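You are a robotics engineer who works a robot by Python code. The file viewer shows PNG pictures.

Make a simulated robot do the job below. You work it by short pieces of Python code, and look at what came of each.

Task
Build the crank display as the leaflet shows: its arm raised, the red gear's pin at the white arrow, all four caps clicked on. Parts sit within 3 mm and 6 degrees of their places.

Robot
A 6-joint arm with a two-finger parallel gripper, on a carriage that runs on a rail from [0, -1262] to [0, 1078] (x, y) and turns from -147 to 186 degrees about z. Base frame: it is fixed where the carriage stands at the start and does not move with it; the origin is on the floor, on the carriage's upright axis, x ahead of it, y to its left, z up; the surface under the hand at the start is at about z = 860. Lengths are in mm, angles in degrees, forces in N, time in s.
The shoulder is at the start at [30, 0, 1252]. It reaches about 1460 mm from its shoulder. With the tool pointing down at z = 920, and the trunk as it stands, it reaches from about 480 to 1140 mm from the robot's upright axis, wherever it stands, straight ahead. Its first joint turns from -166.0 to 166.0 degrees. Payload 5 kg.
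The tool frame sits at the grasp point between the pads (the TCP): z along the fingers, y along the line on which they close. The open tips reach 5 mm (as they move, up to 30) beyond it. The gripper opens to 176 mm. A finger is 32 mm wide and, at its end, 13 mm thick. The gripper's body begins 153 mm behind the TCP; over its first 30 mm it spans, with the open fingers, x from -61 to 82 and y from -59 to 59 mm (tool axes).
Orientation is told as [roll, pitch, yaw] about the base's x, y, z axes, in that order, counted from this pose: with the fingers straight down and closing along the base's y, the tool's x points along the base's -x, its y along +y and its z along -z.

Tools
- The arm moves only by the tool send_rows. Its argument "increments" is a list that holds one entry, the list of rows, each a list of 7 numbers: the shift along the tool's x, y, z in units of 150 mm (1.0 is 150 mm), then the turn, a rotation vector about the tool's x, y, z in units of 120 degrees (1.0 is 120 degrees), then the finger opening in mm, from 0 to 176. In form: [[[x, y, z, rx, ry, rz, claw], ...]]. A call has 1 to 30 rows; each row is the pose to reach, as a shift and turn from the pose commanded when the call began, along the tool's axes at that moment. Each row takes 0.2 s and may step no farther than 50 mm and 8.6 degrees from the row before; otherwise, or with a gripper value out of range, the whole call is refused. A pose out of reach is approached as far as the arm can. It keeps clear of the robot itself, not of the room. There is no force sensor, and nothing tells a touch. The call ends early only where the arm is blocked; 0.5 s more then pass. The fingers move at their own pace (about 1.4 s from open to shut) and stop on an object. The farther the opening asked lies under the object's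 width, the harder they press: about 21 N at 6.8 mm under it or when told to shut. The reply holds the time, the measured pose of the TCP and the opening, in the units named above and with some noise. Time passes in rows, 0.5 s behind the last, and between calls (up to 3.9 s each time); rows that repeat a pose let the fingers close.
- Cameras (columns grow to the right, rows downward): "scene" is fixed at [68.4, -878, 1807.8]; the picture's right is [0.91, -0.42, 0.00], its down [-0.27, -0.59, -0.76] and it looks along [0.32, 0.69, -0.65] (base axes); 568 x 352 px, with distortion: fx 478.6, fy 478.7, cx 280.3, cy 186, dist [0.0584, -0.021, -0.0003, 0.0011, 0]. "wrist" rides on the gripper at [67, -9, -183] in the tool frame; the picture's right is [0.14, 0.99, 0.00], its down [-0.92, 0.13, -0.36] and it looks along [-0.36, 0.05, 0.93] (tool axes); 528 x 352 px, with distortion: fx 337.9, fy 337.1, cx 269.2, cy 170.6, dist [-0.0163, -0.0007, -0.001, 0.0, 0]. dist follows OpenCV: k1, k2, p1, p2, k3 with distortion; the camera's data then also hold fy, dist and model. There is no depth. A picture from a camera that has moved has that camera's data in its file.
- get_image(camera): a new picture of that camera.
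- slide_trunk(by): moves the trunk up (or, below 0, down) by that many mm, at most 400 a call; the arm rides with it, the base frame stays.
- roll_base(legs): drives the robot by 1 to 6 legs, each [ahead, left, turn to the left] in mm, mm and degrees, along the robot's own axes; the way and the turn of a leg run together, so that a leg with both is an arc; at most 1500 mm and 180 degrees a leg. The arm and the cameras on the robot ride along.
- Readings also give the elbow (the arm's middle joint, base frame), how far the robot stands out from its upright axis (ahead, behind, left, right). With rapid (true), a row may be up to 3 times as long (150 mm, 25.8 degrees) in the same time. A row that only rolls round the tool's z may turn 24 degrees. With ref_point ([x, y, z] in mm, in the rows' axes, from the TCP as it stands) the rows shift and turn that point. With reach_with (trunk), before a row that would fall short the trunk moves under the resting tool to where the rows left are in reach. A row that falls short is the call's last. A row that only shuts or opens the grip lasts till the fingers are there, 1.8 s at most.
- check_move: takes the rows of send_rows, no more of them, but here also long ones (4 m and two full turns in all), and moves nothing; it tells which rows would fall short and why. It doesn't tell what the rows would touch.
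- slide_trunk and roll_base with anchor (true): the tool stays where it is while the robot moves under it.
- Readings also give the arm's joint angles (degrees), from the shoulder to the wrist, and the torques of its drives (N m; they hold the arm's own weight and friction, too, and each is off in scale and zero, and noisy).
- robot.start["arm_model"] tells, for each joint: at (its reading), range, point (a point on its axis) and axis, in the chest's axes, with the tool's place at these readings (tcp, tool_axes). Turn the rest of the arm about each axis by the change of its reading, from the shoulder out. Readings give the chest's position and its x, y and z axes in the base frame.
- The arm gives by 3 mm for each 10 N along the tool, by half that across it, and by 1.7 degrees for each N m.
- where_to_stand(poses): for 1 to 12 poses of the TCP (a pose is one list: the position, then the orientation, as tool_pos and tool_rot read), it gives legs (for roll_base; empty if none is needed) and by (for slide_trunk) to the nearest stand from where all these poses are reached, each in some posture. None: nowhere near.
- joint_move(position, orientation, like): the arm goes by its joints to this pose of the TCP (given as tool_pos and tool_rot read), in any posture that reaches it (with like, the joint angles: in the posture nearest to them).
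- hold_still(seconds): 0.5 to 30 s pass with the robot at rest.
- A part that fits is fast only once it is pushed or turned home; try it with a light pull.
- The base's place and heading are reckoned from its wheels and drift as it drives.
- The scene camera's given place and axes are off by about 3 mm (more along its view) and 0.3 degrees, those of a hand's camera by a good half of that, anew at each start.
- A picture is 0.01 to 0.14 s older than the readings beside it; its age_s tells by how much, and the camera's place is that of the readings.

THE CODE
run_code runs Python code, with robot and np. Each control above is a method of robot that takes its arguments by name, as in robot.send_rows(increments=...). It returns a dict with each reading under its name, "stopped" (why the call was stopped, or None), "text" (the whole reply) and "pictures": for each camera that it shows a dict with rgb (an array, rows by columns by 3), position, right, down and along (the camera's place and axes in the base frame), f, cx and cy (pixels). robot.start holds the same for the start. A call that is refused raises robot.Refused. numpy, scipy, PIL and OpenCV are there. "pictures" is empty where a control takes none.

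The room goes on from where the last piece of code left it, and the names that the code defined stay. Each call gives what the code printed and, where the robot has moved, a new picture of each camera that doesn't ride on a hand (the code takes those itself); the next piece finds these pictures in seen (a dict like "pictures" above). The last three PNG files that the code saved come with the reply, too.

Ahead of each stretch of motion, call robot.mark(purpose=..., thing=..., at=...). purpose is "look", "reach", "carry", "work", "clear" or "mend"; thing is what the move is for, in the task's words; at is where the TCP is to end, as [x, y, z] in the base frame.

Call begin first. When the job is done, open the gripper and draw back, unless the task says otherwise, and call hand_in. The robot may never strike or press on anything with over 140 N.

Request:
begin()

```text
The code runs in /workdir/runs/start0.
clock: 0.0
tool_pos: [559.9, -385.5, 1179.8]
tool_rot: [0.0, -0.1, 0.0]
opening: 176.4
joint angles: [36.0, 23.8, 0.0, 113.6, 0.0, 42.7, -36.0]
joint torques: [1.17, -47.77, -1.29, -16.66, -0.21, 0.05, -0.09]
elbow: [272.4, -178.4, 1829.8]
trunk travel left (down, up): [-219.0, 131.0]
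robot x, y, heading: [0.2, -0.6, 0.0]
stands out: [632.0, 247.0, 1308.0, 1492.0]
chest position: [-0.7, 0.9, 1252.2]
chest axes: [[1.0, 0.0, 0.0], [0.0, 1.0, 0.0], [0.0, 0.0, 1.0]]
at 0 s; pictures: scene
```

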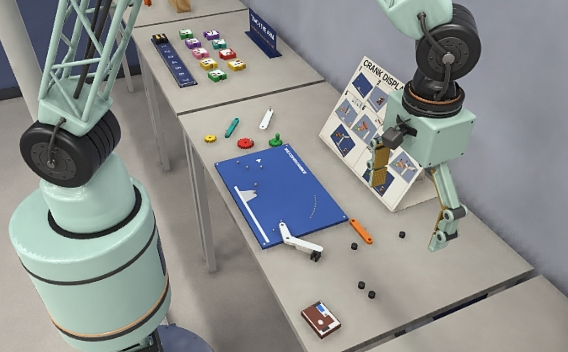

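```python
import cv2, json
from PIL import Image
print({k:(v if k!='pictures' else None) for k,v in robot.start.items()})
s=robot.get_image(camera='scene'); w=robot.get_image(camera='wrist')
print(s.keys())
for r in (s,w):
    for c,p in r['pictures'].items():
        print(c,{k:v for k,v in p.items() if k!='rgb'})
S=s['pictures']['scene'];W=w['pictures']['wrist']
Image.fromarray(S['rgb']).resize((568*3,352*3),Image.LANCZOS).save('s.png')
Image.fromarray(W['rgb']).resize((528*3,352*3),Image.LANCZOS).save('w.png')
```

```text
{'stopped': None, 'text': 'clock: 0.0\ntool_pos: [559.9, -385.5, 1179.8]\ntool_rot: [0.0, -0.1, 0.0]\nopening: 176.4\njoint angles: [36.0, 23.8, 0.0, 113.6, 0.0, 42.7, -36.0]\njoint torques: [1.17, -47.77, -1.29, -16.66, -0.21, 0.05, -0.09]\nelbow: [272.4, -178.4, 1829.8]\ntrunk travel left (down, up): [-219.0, 131.0]\nrobot x, y, heading: [0.2, -0.6, 0.0]\nstands out: [632.0, 247.0, 1308.0, 1492.0]\nchest position: [-0.7, 0.9, 1252.2]\nchest axes: [[1.0, 0.0, 0.0], [0.0, 1.0, 0.0], [0.0, 0.0, 1.0]]', 'clock': 0.0, 'tool_pos': [559.9, -385.5, 1179.8], 'tool_rot': [0.0, -0.1, 0.0], 'opening': 176.4, 'joint angles': [36.0, 23.8, 0.0, 113.6, 0.0, 42.7, -36.0], 'joint torques': [1.17, -47.77, -1.29, -16.66, -0.21, 0.05, -0.09], 'elbow': [272.4, -178.4, 1829.8], 'trunk travel left (down, up)': [-219.0, 131.0], 'robot x, y, heading': [0.2, -0.6, 0.0], 'stands out': [632.0, 247.0, 1308.0, 1492.0], 'chest position': [-0.7, 0.9, 1252.2], 'chest axes': [[1.0, 0.0, 0.0], [0.0, 1.0, 0.0], [0.0, 0.0, 1.0]], 'pictures': None, 'arm_model': {'at': [35.99, 23.76, 0.0, 113.58, 0.0, 42.66, -35.99], 'range': [[-164.0, 164.0], [-84.0, 118.0], [0.0, 0.0], [2.0, 147.0], [-164.0, 164.0], [-115.0, 115.0], [-172.0, 172.0]], 'point': [[30.0, 0.0, -178.0], [30.0, 0.0, 0.0], [93.5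, -46.1, 178.4], [275.1, -178.0, 576.4], [384.4, -257.4, 496.2], [559.8, -384.8, 261.0], [559.8, -384.8, 191.0]], 'axis': [[0.0, 0.0, -1.0], [0.5877, 0.8091, 0.0], [0.0, 0.0, 0.0], [0.5877, 0.8091, 0.0], [0.5483, -0.3982, -0.7354], [0.5877, 0.8091, 0.0], [0.0, -0.0001, -1.0]], 'slides': [False, False, False, False, False, False, False], 'tcp': [559.8, -384.8, -72.0], 'tool_axes': [[-1.0, 0.0, 0.0], [0.0, 1.0, -0.0001], [0.0, -0.0001, -1.0]]}}
dict_keys(['stopped', 'text', 'taken', 'pictures'])
scene {'position': array([  68.4, -878. , 1807.8]), 'right': array([ 0.9085, -0.4178,  0.    ]), 'down': array([-0.2715, -0.5903, -0.7601]), 'along': array([ 0.3176,  0.6906, -0.6498]), 'f': 478.6, 'cx': 280.3, 'cy': 186.0, 'fy': 478.7, 'dist': array([ 0.0584, -0.021 , -0.0003,  0.0011,  0.    ]), 'model': 'radial', 'age_s': 0.097}
wrist {'position': array([ 492.8, -393. , 1362.6]), 'right': array([-0.1384,  0.9904, -0.    ]), 'down': array([0.9227, 0.1289, 0.3634]), 'along': array([ 0.3599,  0.0503, -0.9316]), 'f': 337.9, 'cx': 269.2, 'cy': 170.6, 'fy': 337.1, 'dist': array([-0.0163, -0.0007, -0.001 ,  0.    ,  0.    ]), 'model': 'radial', 'age_s': 0.037}
at 0 s; pictures: s.png, w.png
```

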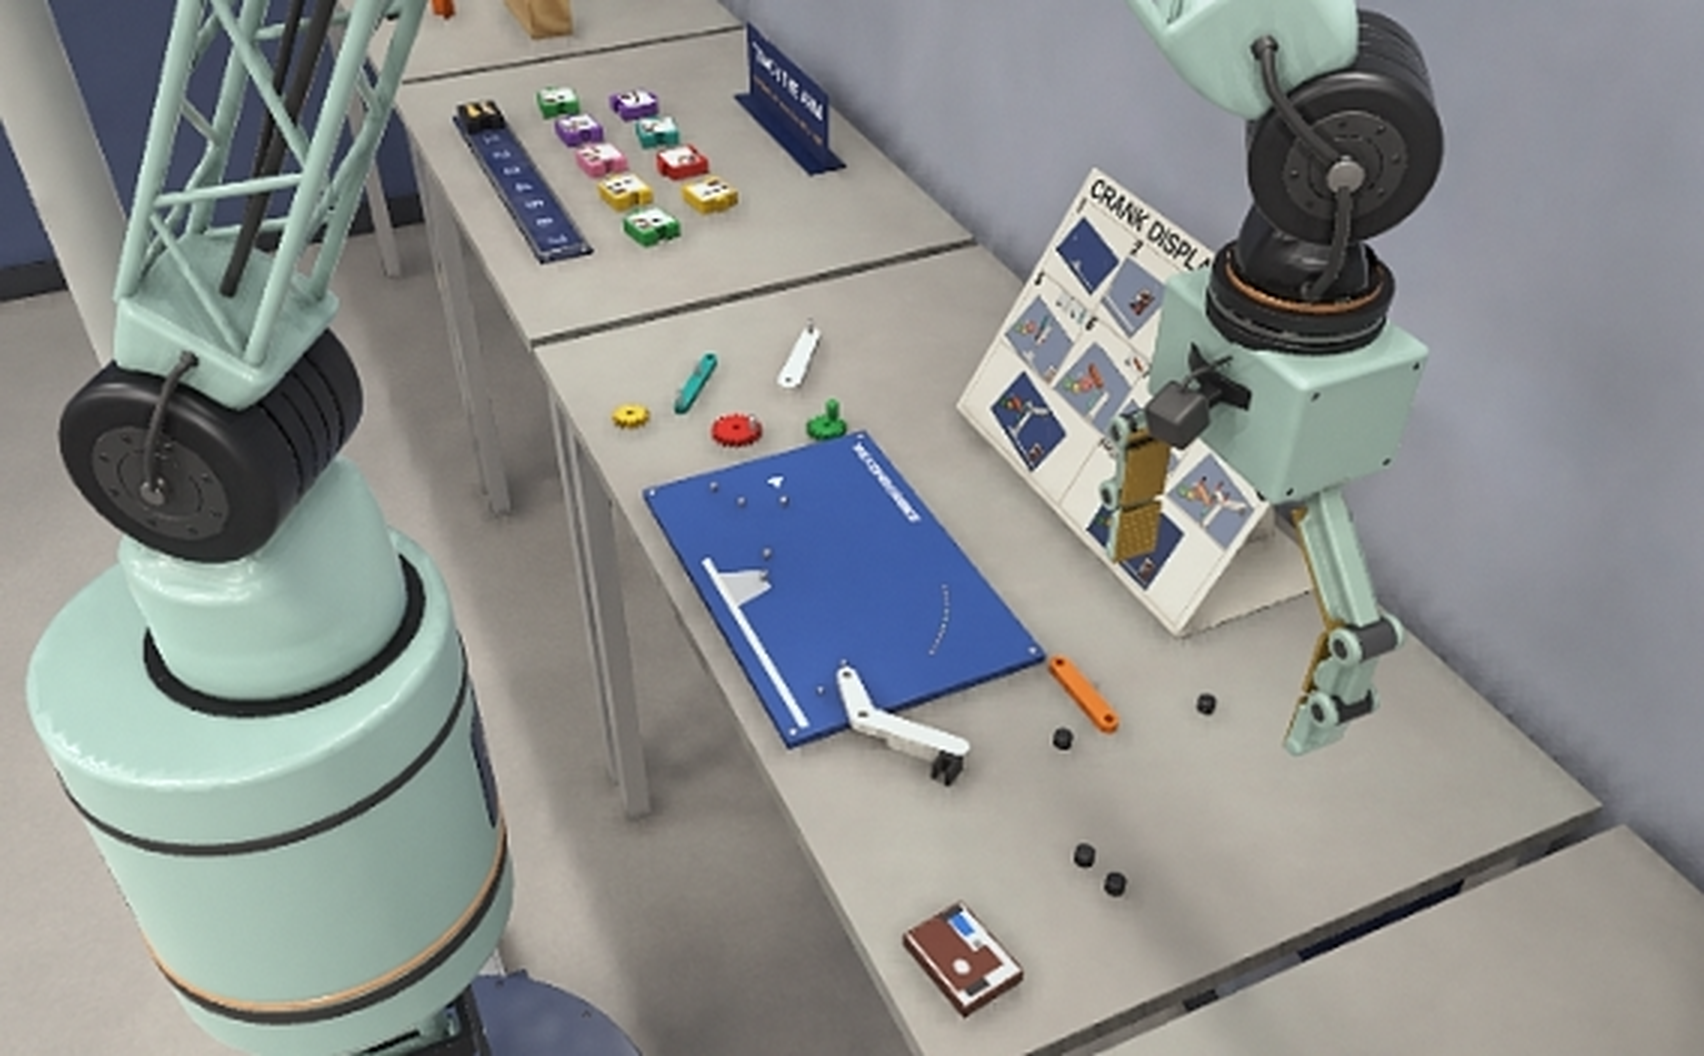

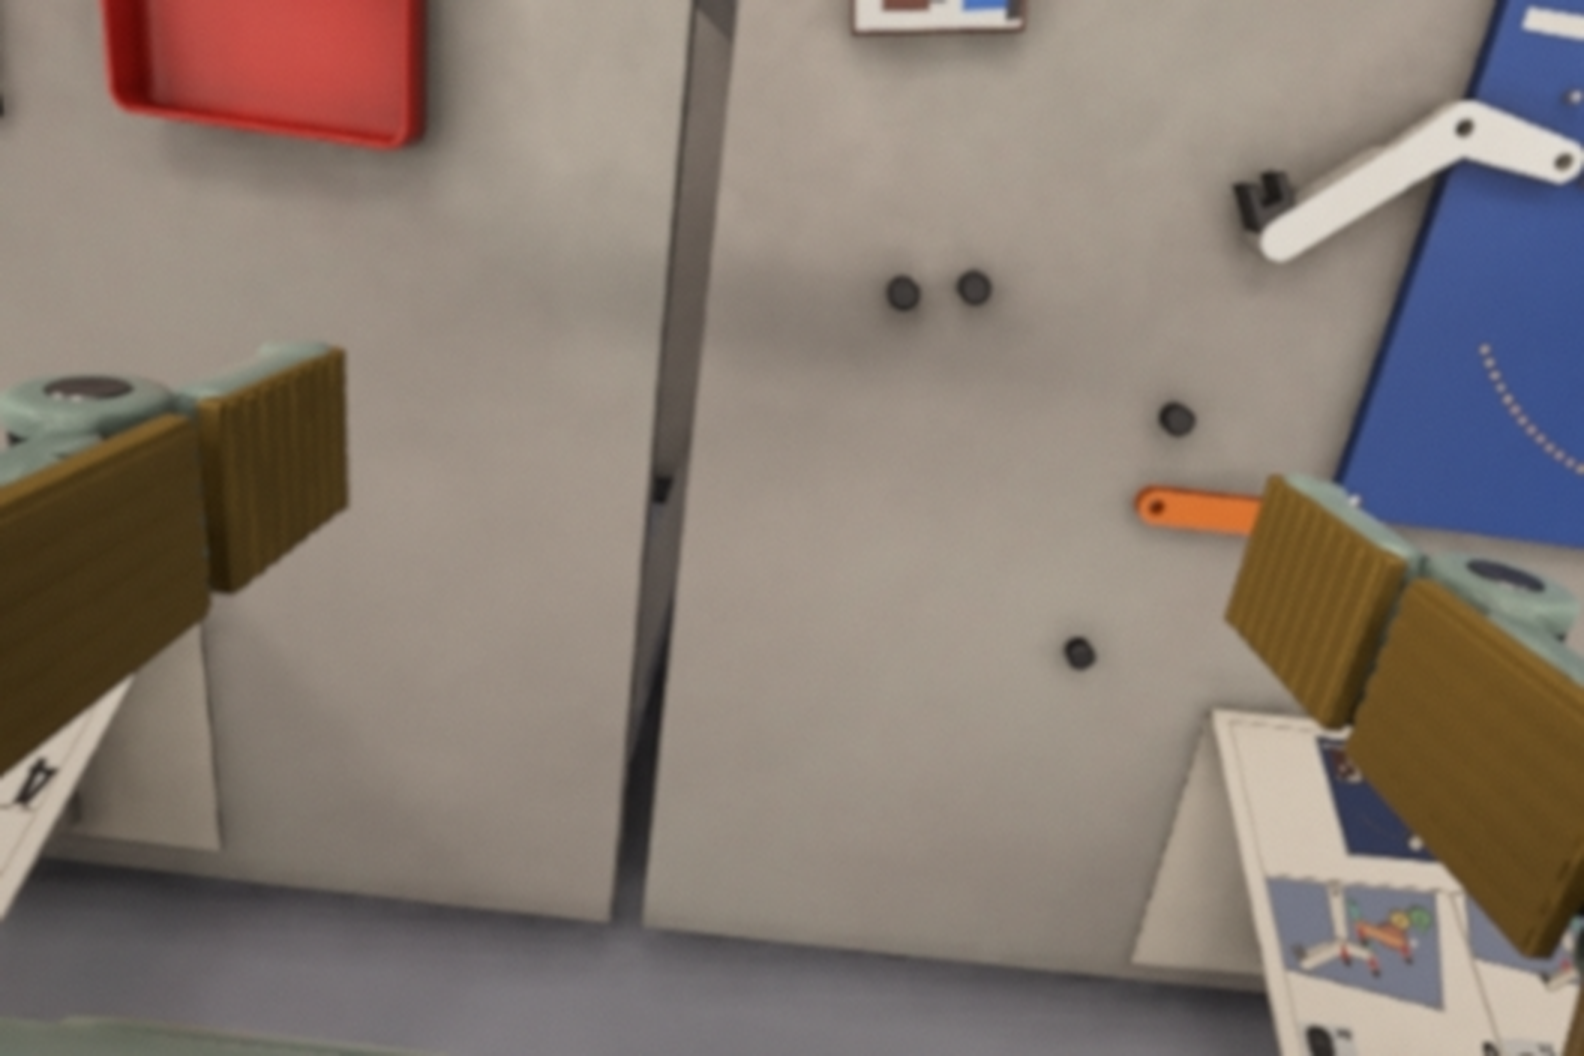

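```python
from scipy.spatial.transform import Rotation as Rot
from scipy.optimize import least_squares
import pickle
R0=np.diag([-1.,1,-1])
def rpy2R(r): return Rot.from_euler('xyz',r,degrees=True).as_matrix()@R0
def R2rpy(R): return Rot.from_matrix(R@R0.T).as_euler('xyz',degrees=True)
def Kd(P): return np.array([[P['f'],0,P['cx']],[0,P.get('fy',P['f']),P['cy']],[0,0,1]]),np.array(P.get('dist',np.zeros(5)),float)
def camR(P):
    M=np.array([P['right'],P['down'],P['along']],float).T
    u,_,vt=np.linalg.svd(M); return u@vt
def ray(P,uv):
    K,d=Kd(P); uv=np.array(uv,float).reshape(-1,1,2)
    n=cv2.undistortPoints(uv,K,d).reshape(-1,2)
    v=np.c_[n,np.ones(len(n))]@camR(P).T
    return v/np.linalg.norm(v,axis=1)[:,None]
def bp(P,uv,z):
    v=ray(P,uv); o=np.array(P['position'],float)
    r=o+v*((z-o[2])/v[:,2])[:,None]
    return r[0] if np.ndim(uv)==1 else r
def proj(P,X):
    K,d=Kd(P); X=np.array(X,float); c=(X.reshape(-1,3)-P['position'])@camR(P)
    r=cv2.projectPoints(c.reshape(-1,1,3),np.zeros(3),np.zeros(3),K,d)[0].reshape(-1,2)
    return r[0] if X.ndim==1 else r
def tri(obs):
    A=np.zeros((3,3));b=np.zeros(3)
    for P,uv in obs:
        v=ray(P,uv)[0]; M=np.eye(3)-np.outer(v,v); A+=M; b+=M@P['position']
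    X=np.linalg.solve(A,b)
    return X,[np.round(proj(P,X)-uv,2) for P,uv in obs]
def u3(p,s=3): return (np.array(p,float)+.5)/s-.5
np.set_printoptions(precision=2,suppress=True,linewidth=150)
pts=dict(b1=(645,495),b2=(862,432),b3=(1045,655),b4=(790,745),leafBL=(958,408),leafBR=(1178,635),yellow=(630,414),red=(736,428),green=(826,426),teal=(696,383),white=(800,355),orange=(1084,692),c1=(1062,740),c2=(1206,705),c3=(1084,857),c4=(1115,886),fore=(862,714),box=(962,955),t1=(535,345),t2=(975,243),t3=(1600,803))
for k,p in pts.items(): print(k,bp(S,u3(p),860))
for a,b in [((1062,738),(1177,419)),((1206,703),(1080,653)),((1084,854),(974,287)),((1115,883),(903,293)),((862,714),(1465,127)),((1178,635),(1213,711)),((1108,718),(1156,507))]:
    print(tri([(S,u3(a)),(W,u3(b))]))
def crop(P,box,s,name,grid=False):
    im=Image.fromarray(P['rgb'] if isinstance(P,dict) else P).crop(box); im=im.resize((int(im.width*s),int(im.height*s)),Image.BICUBIC); im.save(name)
crop(S,(310,45,440,220),7,'a.png')
crop(S,(190,95,390,270),7,'b.png')
```

```text
b1 [384.13 313.22 860.  ]
b2 [644.78 320.88 860.  ]
b3 [647.15 -76.75 860.  ]
b4 [384.65 -80.76 860.  ]
leafBL [765.93 317.39 860.  ]
leafBR [ 776.08 -105.82  860.  ]
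yellow [417.41 464.24 860.  ]
red [518.   387.73 860.  ]
green [612.55 348.61 860.  ]
teal [508.63 492.86 860.  ]
white [644.86 497.57 860.  ]
orange [ 654.57 -133.22  860.  ]
c1 [ 605.46 -175.43  860.  ]
c2 [ 745.76 -192.73  860.  ]
c3 [ 554.67 -292.44  860.  ]
c4 [ 561.81 -327.03  860.  ]
fore [458.27 -73.57 860.  ]
box [ 420.2  -332.78  860.  ]
t1 [358.46 652.99 860.  ]
t2 [972.75 655.05 860.  ]
t3 [ 975.81 -420.52  860.  ]
(array([ 603.26, -186.17,  871.64]), [array([1.87, 0.69]), array([ 3.11, -1.81])])
(array([ 732.9 , -210.7 ,  885.81]), [array([ 1.61, -0.14]), array([ 1.59, -2.02])])
(array([ 552.66, -301.49,  873.73]), [array([1.92, 0.48]), array([ 2.59, -2.13])])
(array([ 560.27, -334.73,  872.84]), [array([1.91, 0.34]), array([ 2.32, -2.16])])
(array([452.12, -94.09, 877.13]), [array([1.27, 1.4 ]), array([ 4.32, -1.04])])
(array([ 756.54, -132.15,  890.5 ]), [array([1.29, 0.  ]), array([ 1.51, -1.52])])
(array([ 647.8 , -188.37,  880.3 ]), [array([1.9 , 0.45]), array([ 2.77, -1.94])])
at 0 s; pictures: a.png, b.png
```

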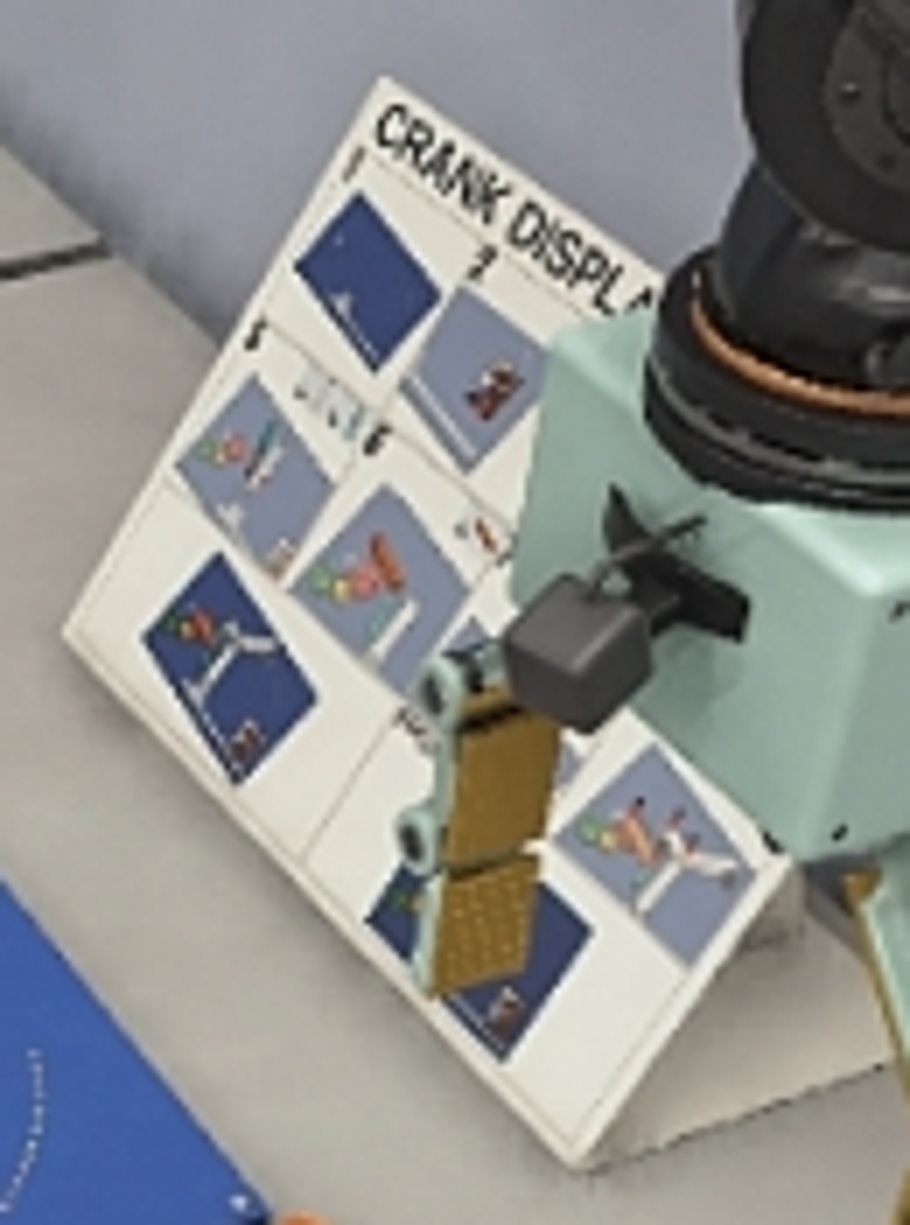

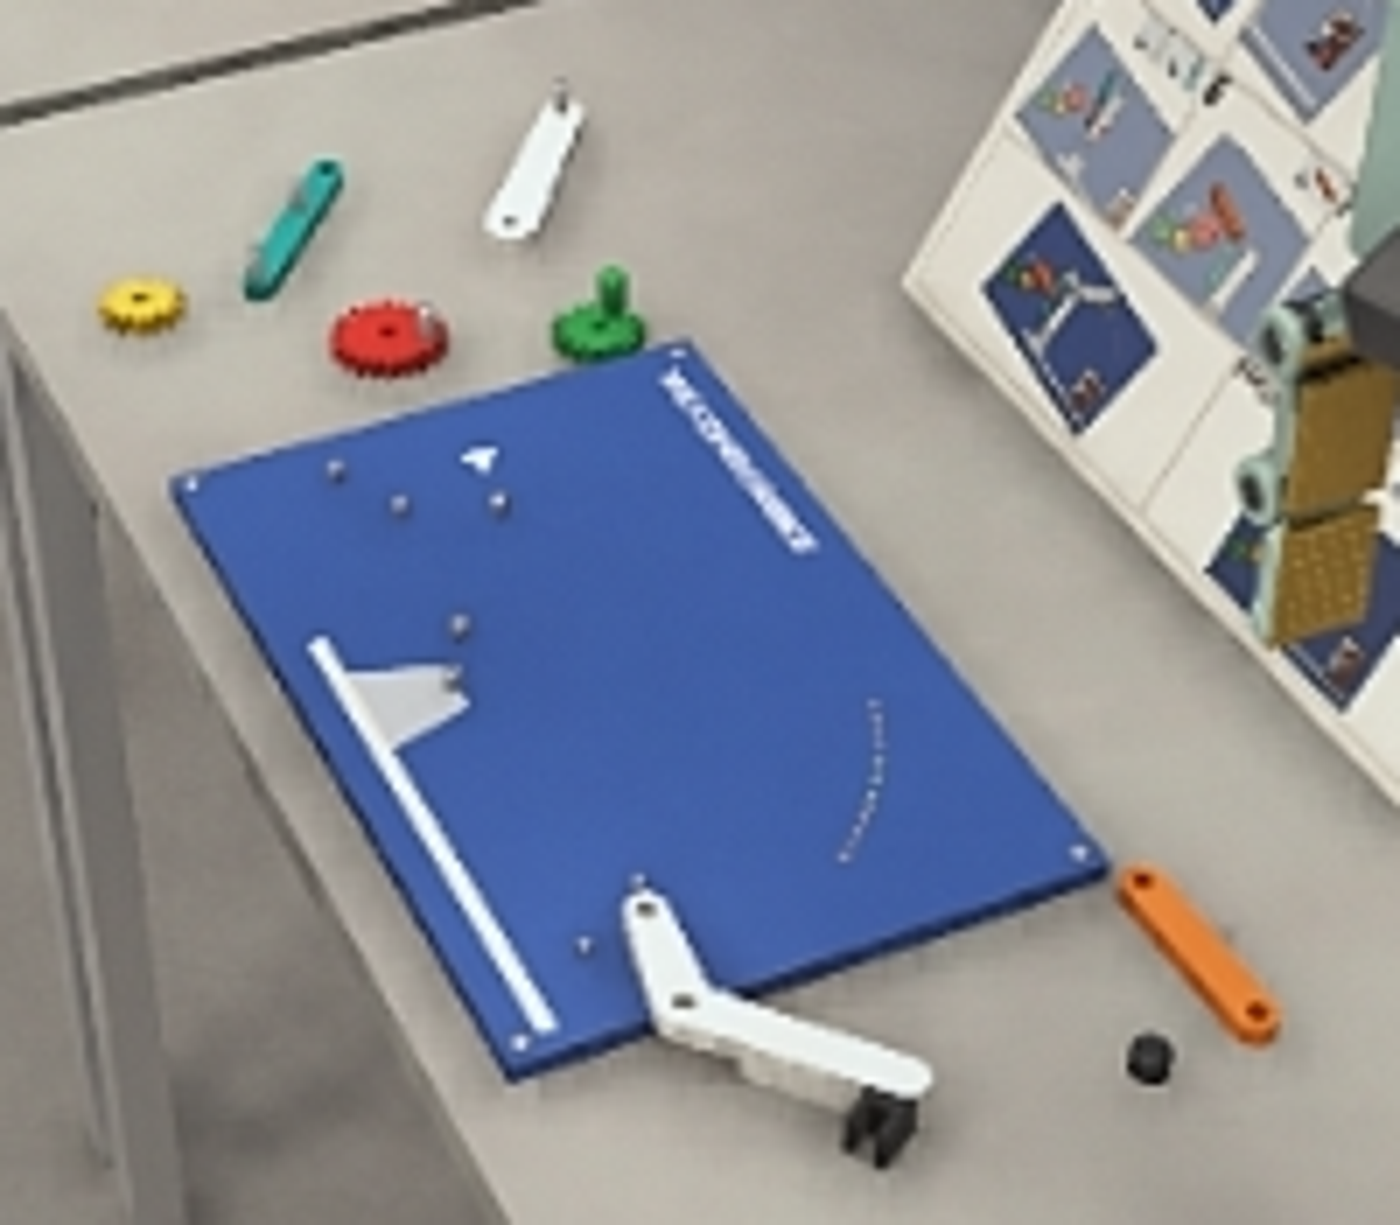

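```python
v=ray(S,u3((1095,168)))[0]; o=S['position']; TL=o+v*(320-o[1])/v[1]; print(TL)
class St: pass
st=St(); st.p=np.array([560.,-385.4,1180.]); st.R=rpy2R([0,0,0]); st.g=176.; st.last=None
LOG=[]
def rows_for(poses):
    rows=[]
    for p,R,g in poses:
        d=st.R.T@(np.array(p)-st.p)/150
        rv=Rot.from_matrix(st.R.T@R).as_rotvec(degrees=True)/120
        rows.append([*map(float,d),*map(float,rv),float(g)])
    return rows
def send(poses,quiet=False,**kw):
    r=None
    for i in range(0,len(poses),30):
        ch=poses[i:i+30]
        r=robot.send_rows(increments=[rows_for(ch)],**kw)
        st.p=np.array(ch[-1][0],float); st.R=ch[-1][1].copy(); st.g=ch[-1][2]; st.last=r
        LOG.append((st.p.copy(),st.R.copy(),st.g,{k:v for k,v in r.items() if k!='pictures'}))
        if r['stopped']: print('STOPPED',r['stopped'],r['text']); break
    if not quiet: rep(r)
    return r
def rep(r):
    print('t',r['clock'],'cmd',st.p,R2rpy(st.R),'g',st.g,'| meas',r['tool_pos'],r['tool_rot'],'open',r['opening'],'d',np.array(r['tool_pos'])-st.p,'\n   q',r['joint angles'],'tau',r['joint torques'])
def plan(wps,v=40.,w=7.,blend=25.,start=None,ease=True):
    # wps: list of (p,R or None,g or None); corner-blended path, eased at both ends
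    P=[st.p.copy() if start is None else np.array(start[0],float)];Rs=[st.R if start is None else start[1]];G=[st.g if start is None else start[2]]
    for p,R,g in wps:
        P.append(np.array(p,float));Rs.append(Rs[-1] if R is None else R);G.append(G[-1] if g is None else g)
    L=[max(np.linalg.norm(P[i+1]-P[i])/v,np.degrees(Rot.from_matrix(Rs[i].T@Rs[i+1]).magnitude())/w,1e-6) for i in range(len(P)-1)]
    T=np.r_[0,np.cumsum(L)]
    def at(t):
        t=min(max(t,0),T[-1]); i=min(np.searchsorted(T,t,side='right')-1,len(L)-1); f=(t-T[i])/L[i]
        return P[i]+f*(P[i+1]-P[i]), Rs[i]@Rot.from_rotvec(f*Rot.from_matrix(Rs[i].T@Rs[i+1]).as_rotvec()).as_matrix(), G[i]+f*(G[i+1]-G[i])
    tot=T[-1]; ta=min(2.0,np.sqrt(2*tot)) if ease else 0
    n=max(1,int(np.ceil(tot+ta))); out=[]
    ta=min(ta,n/2); vm=tot/(n-ta)
    for k in range(1,n+1):
        if ta==0: s=tot*k/n
        elif k<ta: s=vm*k*k/(2*ta)
        elif k>n-ta: s=tot-vm*(n-k)**2/(2*ta)
        else: s=vm*(k-ta/2)
        p,R,g=at(s)
        b=min(blend/v,s,tot-s)
        if b>0: p=np.mean([at(s+b*x)[0] for x in np.linspace(-1,1,7)],axis=0)
        out.append((p,R,g))
    out[-1]=(P[-1],Rs[-1],G[-1])
    return out
def go(wps,**k): return send(plan(wps,**k))
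def check(poses): 
    r=robot.check_move(increments=[rows_for(poses)]); print(r['text'])
PIC={}
def shot(name,s=3,rot=False,cam='wrist',n=1):
    P=robot.get_image(camera=cam)['pictures'][cam]
    if n>1:
        Ps=[P]+[robot.get_image(camera=cam)['pictures'][cam] for i in range(n-1)]
        P=dict(P); P['rgbf']=np.mean([q['rgb'].astype(float) for q in Ps],0); P['rgb']=P['rgbf'].round().astype(np.uint8)
        for k in('position','right','down','along'): P[k]=np.mean([q[k] for q in Ps],0)
    P['cmd']=(st.p.copy(),st.R.copy(),st.g); PIC[name]=P
    im=Image.fromarray(P['rgb']); im=im.resize((im.width*s,im.height*s),Image.BICUBIC)
    if rot: im=im.rotate(180)
    im.save(name+'.png'); return P
CAMP=np.array([67,-9,-183.]); CAMR=np.array([[0.14,0.99,0],[-0.92,0.13,-0.36],[-0.36,0.05,0.93]]).T
CAMR=rpy2R([0,-0.1,0]).T@camR(W); print(CAMR.T)
def virt(p,R):
    M=R@CAMR; d={k:W[k] for k in('f','fy','cx','cy','dist')}; d.update(position=np.array(p)+R@CAMP,right=M[:,0],down=M[:,1],along=M[:,2]); return d
BL=np.array([766,317,860.]);BR=np.array([776,-106,860.]);TR=TL+BR-BL
for p,r in [([700,105,1070],[0,-35,-8]),([720,0,1080],[0,-35,-8]),([720,210,1080],[0,-35,-8])]:
    print(proj(virt(p,rpy2R(r)),np.array([BL,BR,TL,TR])).ravel())
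check(plan([([700,105,1070],rpy2R([0,-35,-8]),176)]))
```

```text
[ 916.35  320.   1123.11]
[[ 0.14  0.99 -0.  ]
 [-0.92  0.13 -0.36]
 [-0.36  0.05  0.93]]
[486.7   48.55 103.23  45.69 486.49 344.84  80.78 313.69]
[599.53  29.33 190.05  26.64 607.17 337.72 171.54 308.17]
[389.54  22.76  12.13  23.57 383.25 322.78 -16.01 291.48]
every row is in reach
at 0 s; pictures: scene
```

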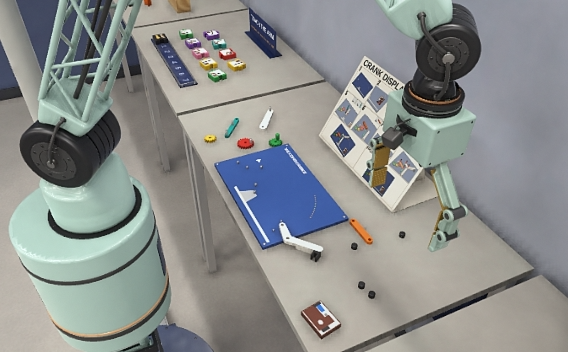

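```python
robot.mark(purpose='look',thing='leaflet',at=[725,25,1065])
go([([725,25,1065],rpy2R([0,-35,-8]),176)])
P=shot('L1',rot=True,n=6)
S1=shot('S1',cam='scene',n=6)
```

```text
t 3.6 cmd [ 725.   25. 1065.] [  0. -35.  -8.] g 176 | meas [668.1, -115.9, 1105.7] [-0.8, -22.0, -5.1] open 176.4 d [ -56.9 -140.9   40.7] 
   q [11.1, 23.4, 0.0, 133.8, 59.6, 1.6, -65.0] tau [0.85, -43.18, -1.87, -12.28, -0.21, -0.62, -0.05]
at 4 s; pictures: scene, L1.png, S1.png
```

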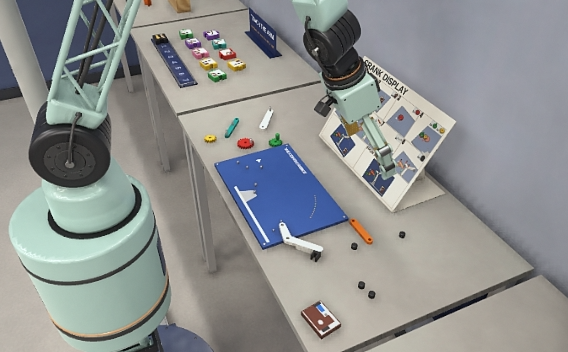

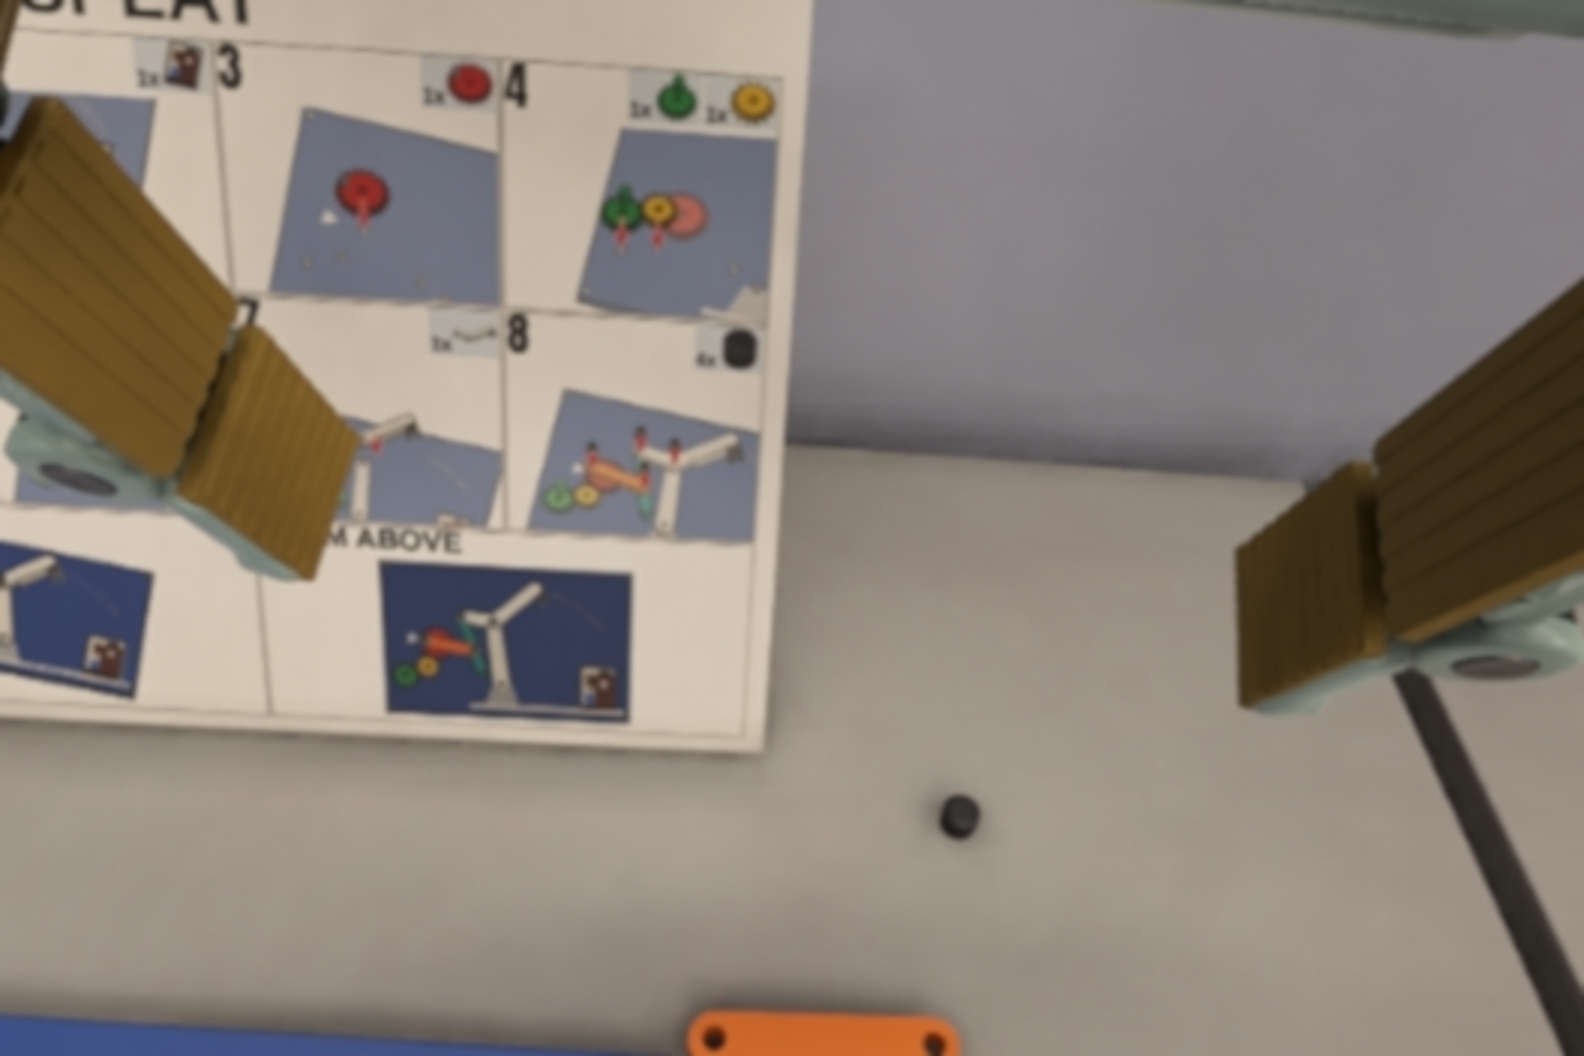

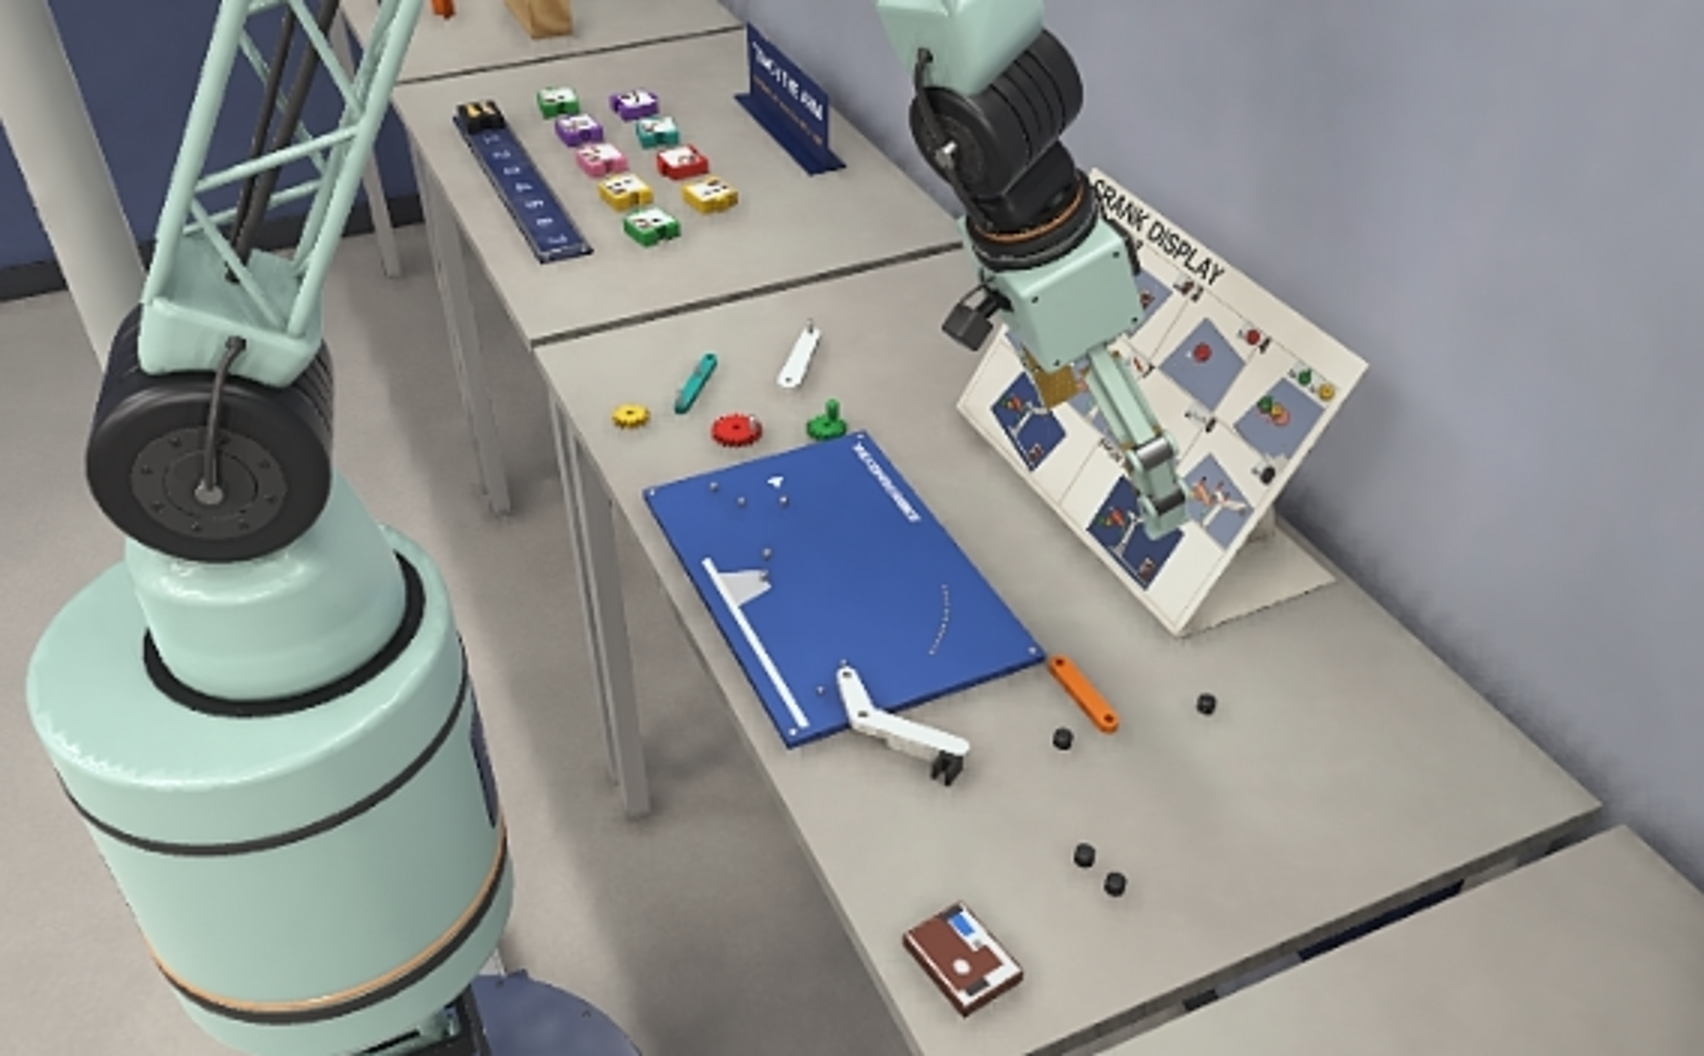

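```python
print(st.last['text']); print(st.last.keys())
```

```text
clock: 3.6
tool_pos: [668.1, -115.9, 1105.7]
tool_rot: [-0.8, -22.0, -5.1]
opening: 176.4
joint angles: [11.1, 23.4, 0.0, 133.8, 59.6, 1.6, -65.0]
joint torques: [0.85, -43.18, -1.87, -12.28, -0.21, -0.62, -0.05]
elbow: [327.1, -56.4, 1829.1]
out of reach, approached as far as the arm can: row 9 (row 9: the arm can't take that pose from this posture; short by 6.0 mm and 1.0 degrees)
joints allow a turn about the tool's z of: [310.0, -110.0]
trunk travel left (down, up): [-219.0, 131.0]
robot x, y, heading: [0.2, -0.6, 0.0]
stands out: [694.0, 247.0, 1308.0, 1492.0]
chest position: [-0.7, 1.0, 1252.2]
chest axes: [[1.0, 0.0, 0.0], [0.0, 1.0, -0.0001], [0.0, 0.0001, 1.0]]
dict_keys(['stopped', 'text', 'clock', 'tool_pos', 'tool_rot', 'opening', 'joint angles', 'joint torques', 'elbow', 'out of reach, approached as far as the arm can', "joints allow a turn about the tool's z of", 'trunk travel left (down, up)', 'robot x, y, heading', 'stands out', 'chest position', 'chest axes', 'pictures'])
at 4 s; pictures: none, as the robot has not moved
```

```python
AM=robot.start['arm_model']; JI=[0,1,3,4,5,6]
def fk(q,chest=np.array([-0.7,0.9,1252.2]),head=0):
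    T=np.eye(4)
    for j in JI:
        a=np.array(AM['axis'][j]);a=a/np.linalg.norm(a);p=np.array(AM['point'][j]);Rj=Rot.from_rotvec(a*np.radians(q[j]-AM['at'][j])).as_matrix()
        M=np.eye(4);M[:3,:3]=Rj;M[:3,3]=p-Rj@p;T=T@M
    H=Rot.from_euler('z',head,degrees=True).as_matrix()
    return chest+H@(T[:3,:3]@AM['tcp']+T[:3,3]), H@T[:3,:3]@np.array(AM['tool_axes']).T
def ik(p,R,q0,chest=np.array([-0.7,0.9,1252.2]),head=0):
    def f(x):
        q=np.zeros(7);q[JI]=x;a,B=fk(q,chest,head);return np.r_[a-p,Rot.from_matrix(B@R.T).as_rotvec()*200]
    r=least_squares(f,np.array(q0)[JI]);q=np.zeros(7);q[JI]=r.x;return q,np.abs(r.fun).max()
print(fk(st.last['joint angles'])[0],R2rpy(fk(st.last['joint angles'])[1]))
for dz in (0,-110,-219):
  ch=np.array([-0.7,0.9,1252.2+dz])
  for p,r in [([725,25,1065],[0,-35,-8]),([725,200,1065],[0,-35,-8]),([740,25,1040],[0,-25,-8]),([740,200,1040],[0,-25,-8]),([430,-30,875],[0,0,0]),([440,270,875],[0,0,0]),([420,-333,875],[0,0,0])]:
    print(dz,p,r,*ik(np.array(p),rpy2R(r),[0,23,0,113,0,42,0],ch))
im=Image.fromarray(PIC['L1']['rgb']).rotate(180)
im.crop((80,10,270,250)).resize((190*6,240*6),Image.BICUBIC).save('a.png')
```

```text
[ 666.41 -115.96 1105.6 ] [ -0.81 -22.01  -5.26]
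0 [725, 25, 1065] [0, -35, -8] [ -5.71  30.52   0.   137.66  19.79 -23.66  -6.94] 4.547473508864641e-13
0 [725, 200, 1065] [0, -35, -8] [-24.01  32.14   0.   132.13  51.01 -23.02 -21.55] 2.5579538487363607e-13
0 [740, 25, 1040] [0, -25, -8] [ -4.37  32.47   0.   129.78  37.73  -8.5  -26.18] 1.5916157281026244e-12
0 [740, 200, 1040] [0, -25, -8] [-20.95  34.09   0.   124.94  84.11 -11.86 -57.36] 2.2737367544323206e-13
0 [430, -30, 875] [0, 0, 0] [  4.41  46.07   0.   151.26  -0.02 -17.33  -4.4 ] 2.7604585284279892e-11
0 [440, 270, 875] [0, 0, 0] [-33.23  44.9    0.   140.5   -0.05  -5.4   33.28] 1.057287590811029e-11
0 [420, -333, 875] [0, 0, 0] [ 40.52  44.97   0.   137.71  -0.1   -2.67 -40.42] 1.1368683772161603e-13
-110 [725, 25, 1065] [0, -35, -8] [ -5.71  19.56   0.   134.08  45.06 -11.06 -33.22] 7.567777515760099e-10
-110 [725, 200, 1065] [0, -35, -8] [-24.02  22.14   0.   128.77  84.96 -17.77 -57.59] 5.586541657052864e-14
-110 [740, 25, 1040] [0, -25, -8] [ -4.37  22.88   0.   126.4  -39.91   8.11  50.87] 7.744915819785092e-13
-110 [740, 200, 1040] [0, -25, -8] [-20.94  25.16   0.   121.7  -47.72  16.05  73.2 ] 1.7337242752546445e-12
-110 [430, -30, 875] [0, 0, 0] [  4.41  30.46   0.   150.91  -0.19  -1.36  -4.22] 1.4779288903810084e-12
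-110 [440, 270, 875] [0, 0, 0] [-33.23  32.15   0.   140.2    0.03   7.65  33.2 ] 4.149569576838985e-12
-110 [420, -333, 875] [0, 0, 0] [ 40.52  32.79   0.   137.42   0.03   9.79 -40.55] 1.5347723092418164e-11
-219 [725, 25, 1065] [0, -35, -8] [ -5.71  10.81   0.   128.11 -48.98  10.38  59.81] 2.2737367544323206e-13
-219 [725, 200, 1065] [0, -35, -8] [-24.01  14.1    0.   123.1  -56.67  21.34  81.89] 1.6768808563938364e-12
-219 [740, 25, 1040] [0, -25, -8] [ -4.37  15.17   0.   120.75 -15.15  20.25  25.5 ] 1.1486303131292877e-13
-219 [740, 200, 1040] [0, -25, -8] [-20.94  17.95   0.   116.23 -27.52  26.26  51.67] 2.2737367544323206e-13
-219 [430, -30, 875] [0, 0, 0] [  4.41  16.02   0.   147.14   0.02  16.85  -4.43] 1.1368683772161603e-13
-219 [440, 270, 875] [0, 0, 0] [-33.23  20.54   0.   137.05   0.01  22.41  33.22] 8.158735909091774e-10
-219 [420, -333, 875] [0, 0, 0] [ 40.52  21.74   0.   134.39   0.01  23.88 -40.53] 1.7053025658242404e-13
at 4 s; pictures: a.png
```

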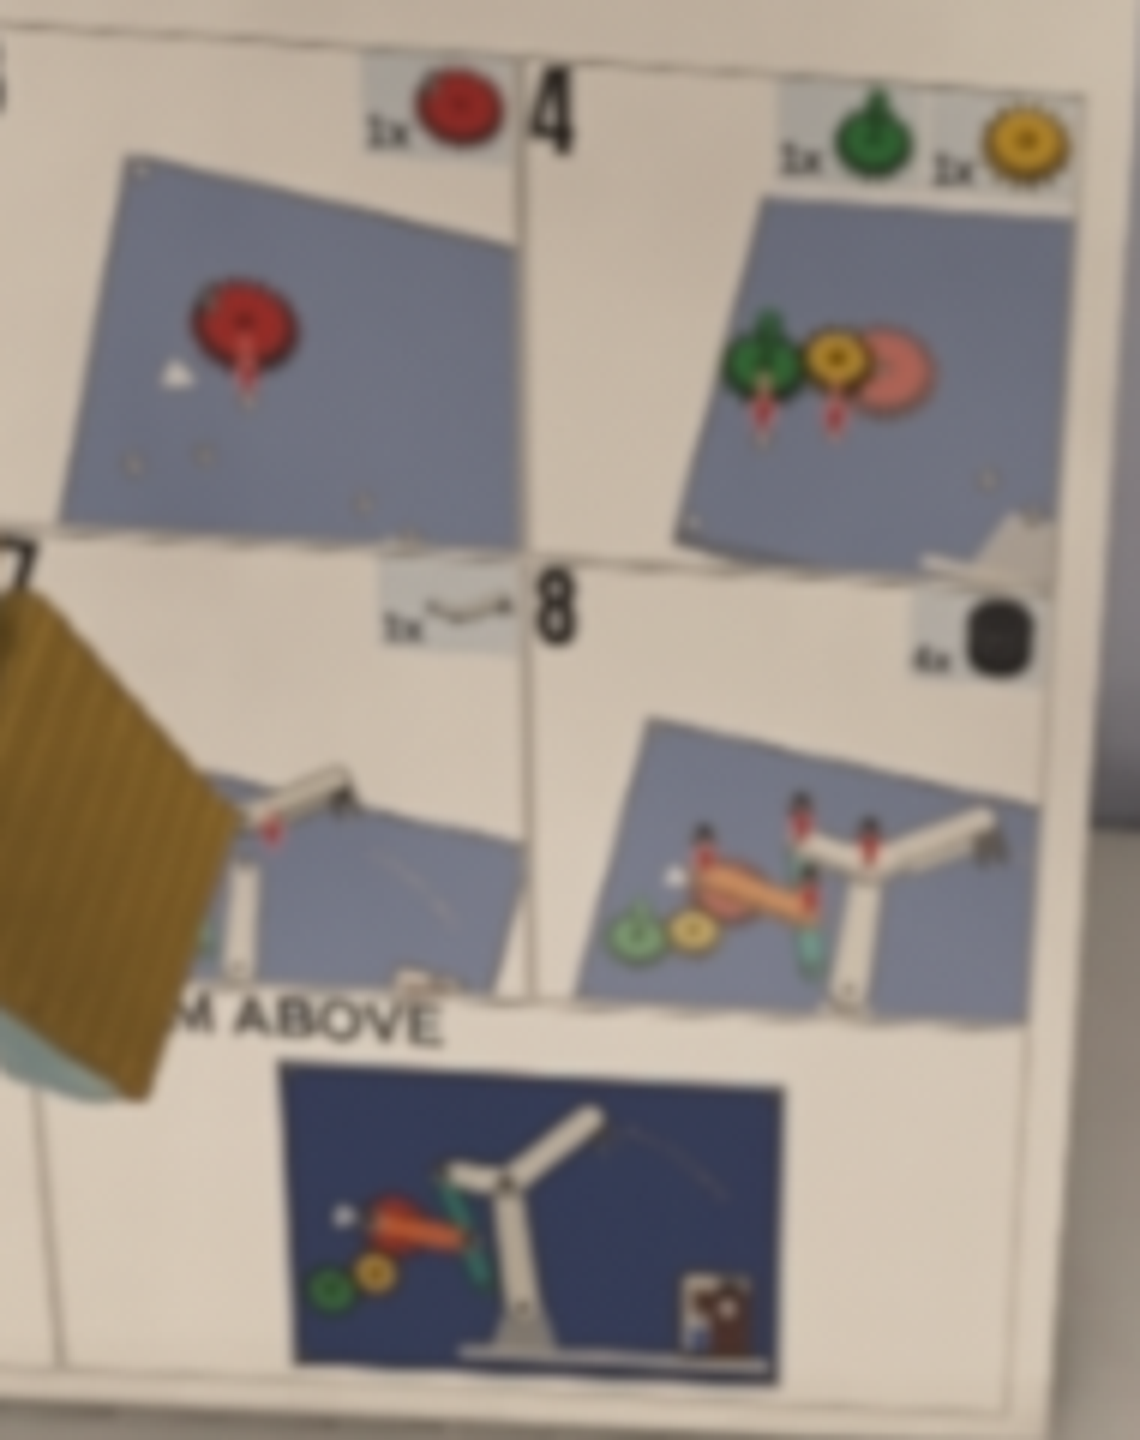

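```python
robot.mark(purpose='look',thing='leaflet',at=[740,40,1040])
r=robot.slide_trunk(by=-219,anchor=True); print(r['text'])
```

```text
clock: 9.5
tool_pos: [668.1, -117.5, 1106.2]
tool_rot: [-0.8, -22.0, -5.1]
opening: 176.4
joint angles: [11.1, 7.3, 0.0, 121.2, 2.8, 29.5, -7.9]
joint torques: [1.97, -32.24, -1.08, -19.45, -0.12, -1.44, -0.18]
elbow: [155.1, -23.5, 1673.3]
trunk travel left (down, up): [0.0, 350.0]
robot x, y, heading: [0.2, -0.6, 0.0]
stands out: [694.0, 247.0, 1308.0, 1492.0]
chest position: [0.0, 0.5, 1034.1]
chest axes: [[1.0, 0.0, 0.0001], [0.0, 1.0, 0.0], [-0.0001, 0.0, 1.0]]
at 9 s; pictures: scene
```

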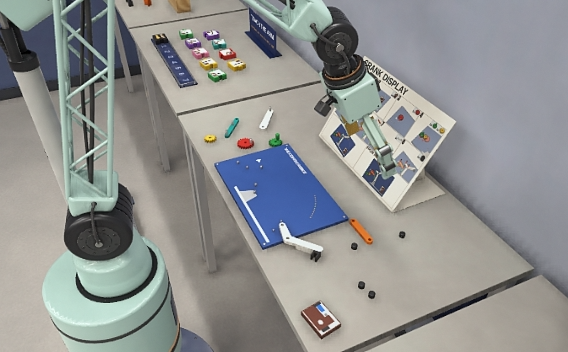

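```python
def sync(r):
    st.p=np.array(r['tool_pos'],float); st.R=rpy2R(r['tool_rot']); st.last=r
sync(r)
def jcheck(poses,verbose=False):
    q=np.array(st.last['joint angles'],float); ch=np.array(st.last['chest position']); hd=st.last['robot x, y, heading'][2]; Q=[]
    for p,R,g in poses:
        q,e=ik(p,R,q,ch,hd); Q.append(q)
    Q=np.array(Q); print('qmin',Q.min(0)[JI],'qmax',Q.max(0)[JI],'maxstep',np.abs(np.diff(Q,axis=0)).max() if len(Q)>1 else 0,'n',len(Q))
    return Q
_send=send
def send(poses,quiet=False,**kw):
    r=None
    for i in range(0,len(poses),30):
        r=_send(poses[i:i+30],quiet=True,**kw)
        bad=[k for k in r if 'out of reach' in k or 'block' in k]
        if bad or r['stopped']:
            print('!!',r['text']); sync(r); return r
    if not quiet: rep(r)
    return r
tp,tR=[755,40,1040],rpy2R([0,-27,-8])
print(proj(virt(tp,tR),np.array([BL,BR,TL,TR])).ravel())
pl=plan([(tp,tR,176)]); jcheck(pl)
send(pl)
P=shot('L2',rot=True,n=6)
```

```text
[578.71  42.1  135.58  43.79 638.72 405.63  92.05 374.36]
qmin [ -6.     7.71 120.49 -20.4   18.36  -6.81] qmax [ 10.32  15.93 121.73   2.41  28.83  31.97] maxstep 8.918132131163647 n 7
t 11.3 cmd [ 755.   40. 1040.] [  0. -27.  -8.] g 176 | meas [755.0, 42.4, 1040.6] [-0.2, -26.8, -8.1] open 176.4 d [0.  2.4 0.6] 
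   q [-6.4, 16.0, 0.0, 120.2, -20.8, 18.8, 32.8] tau [0.88, -40.91, -2.55, -18.45, -1.07, -1.06, 0.31]
at 11 s; pictures: scene, L2.png
```

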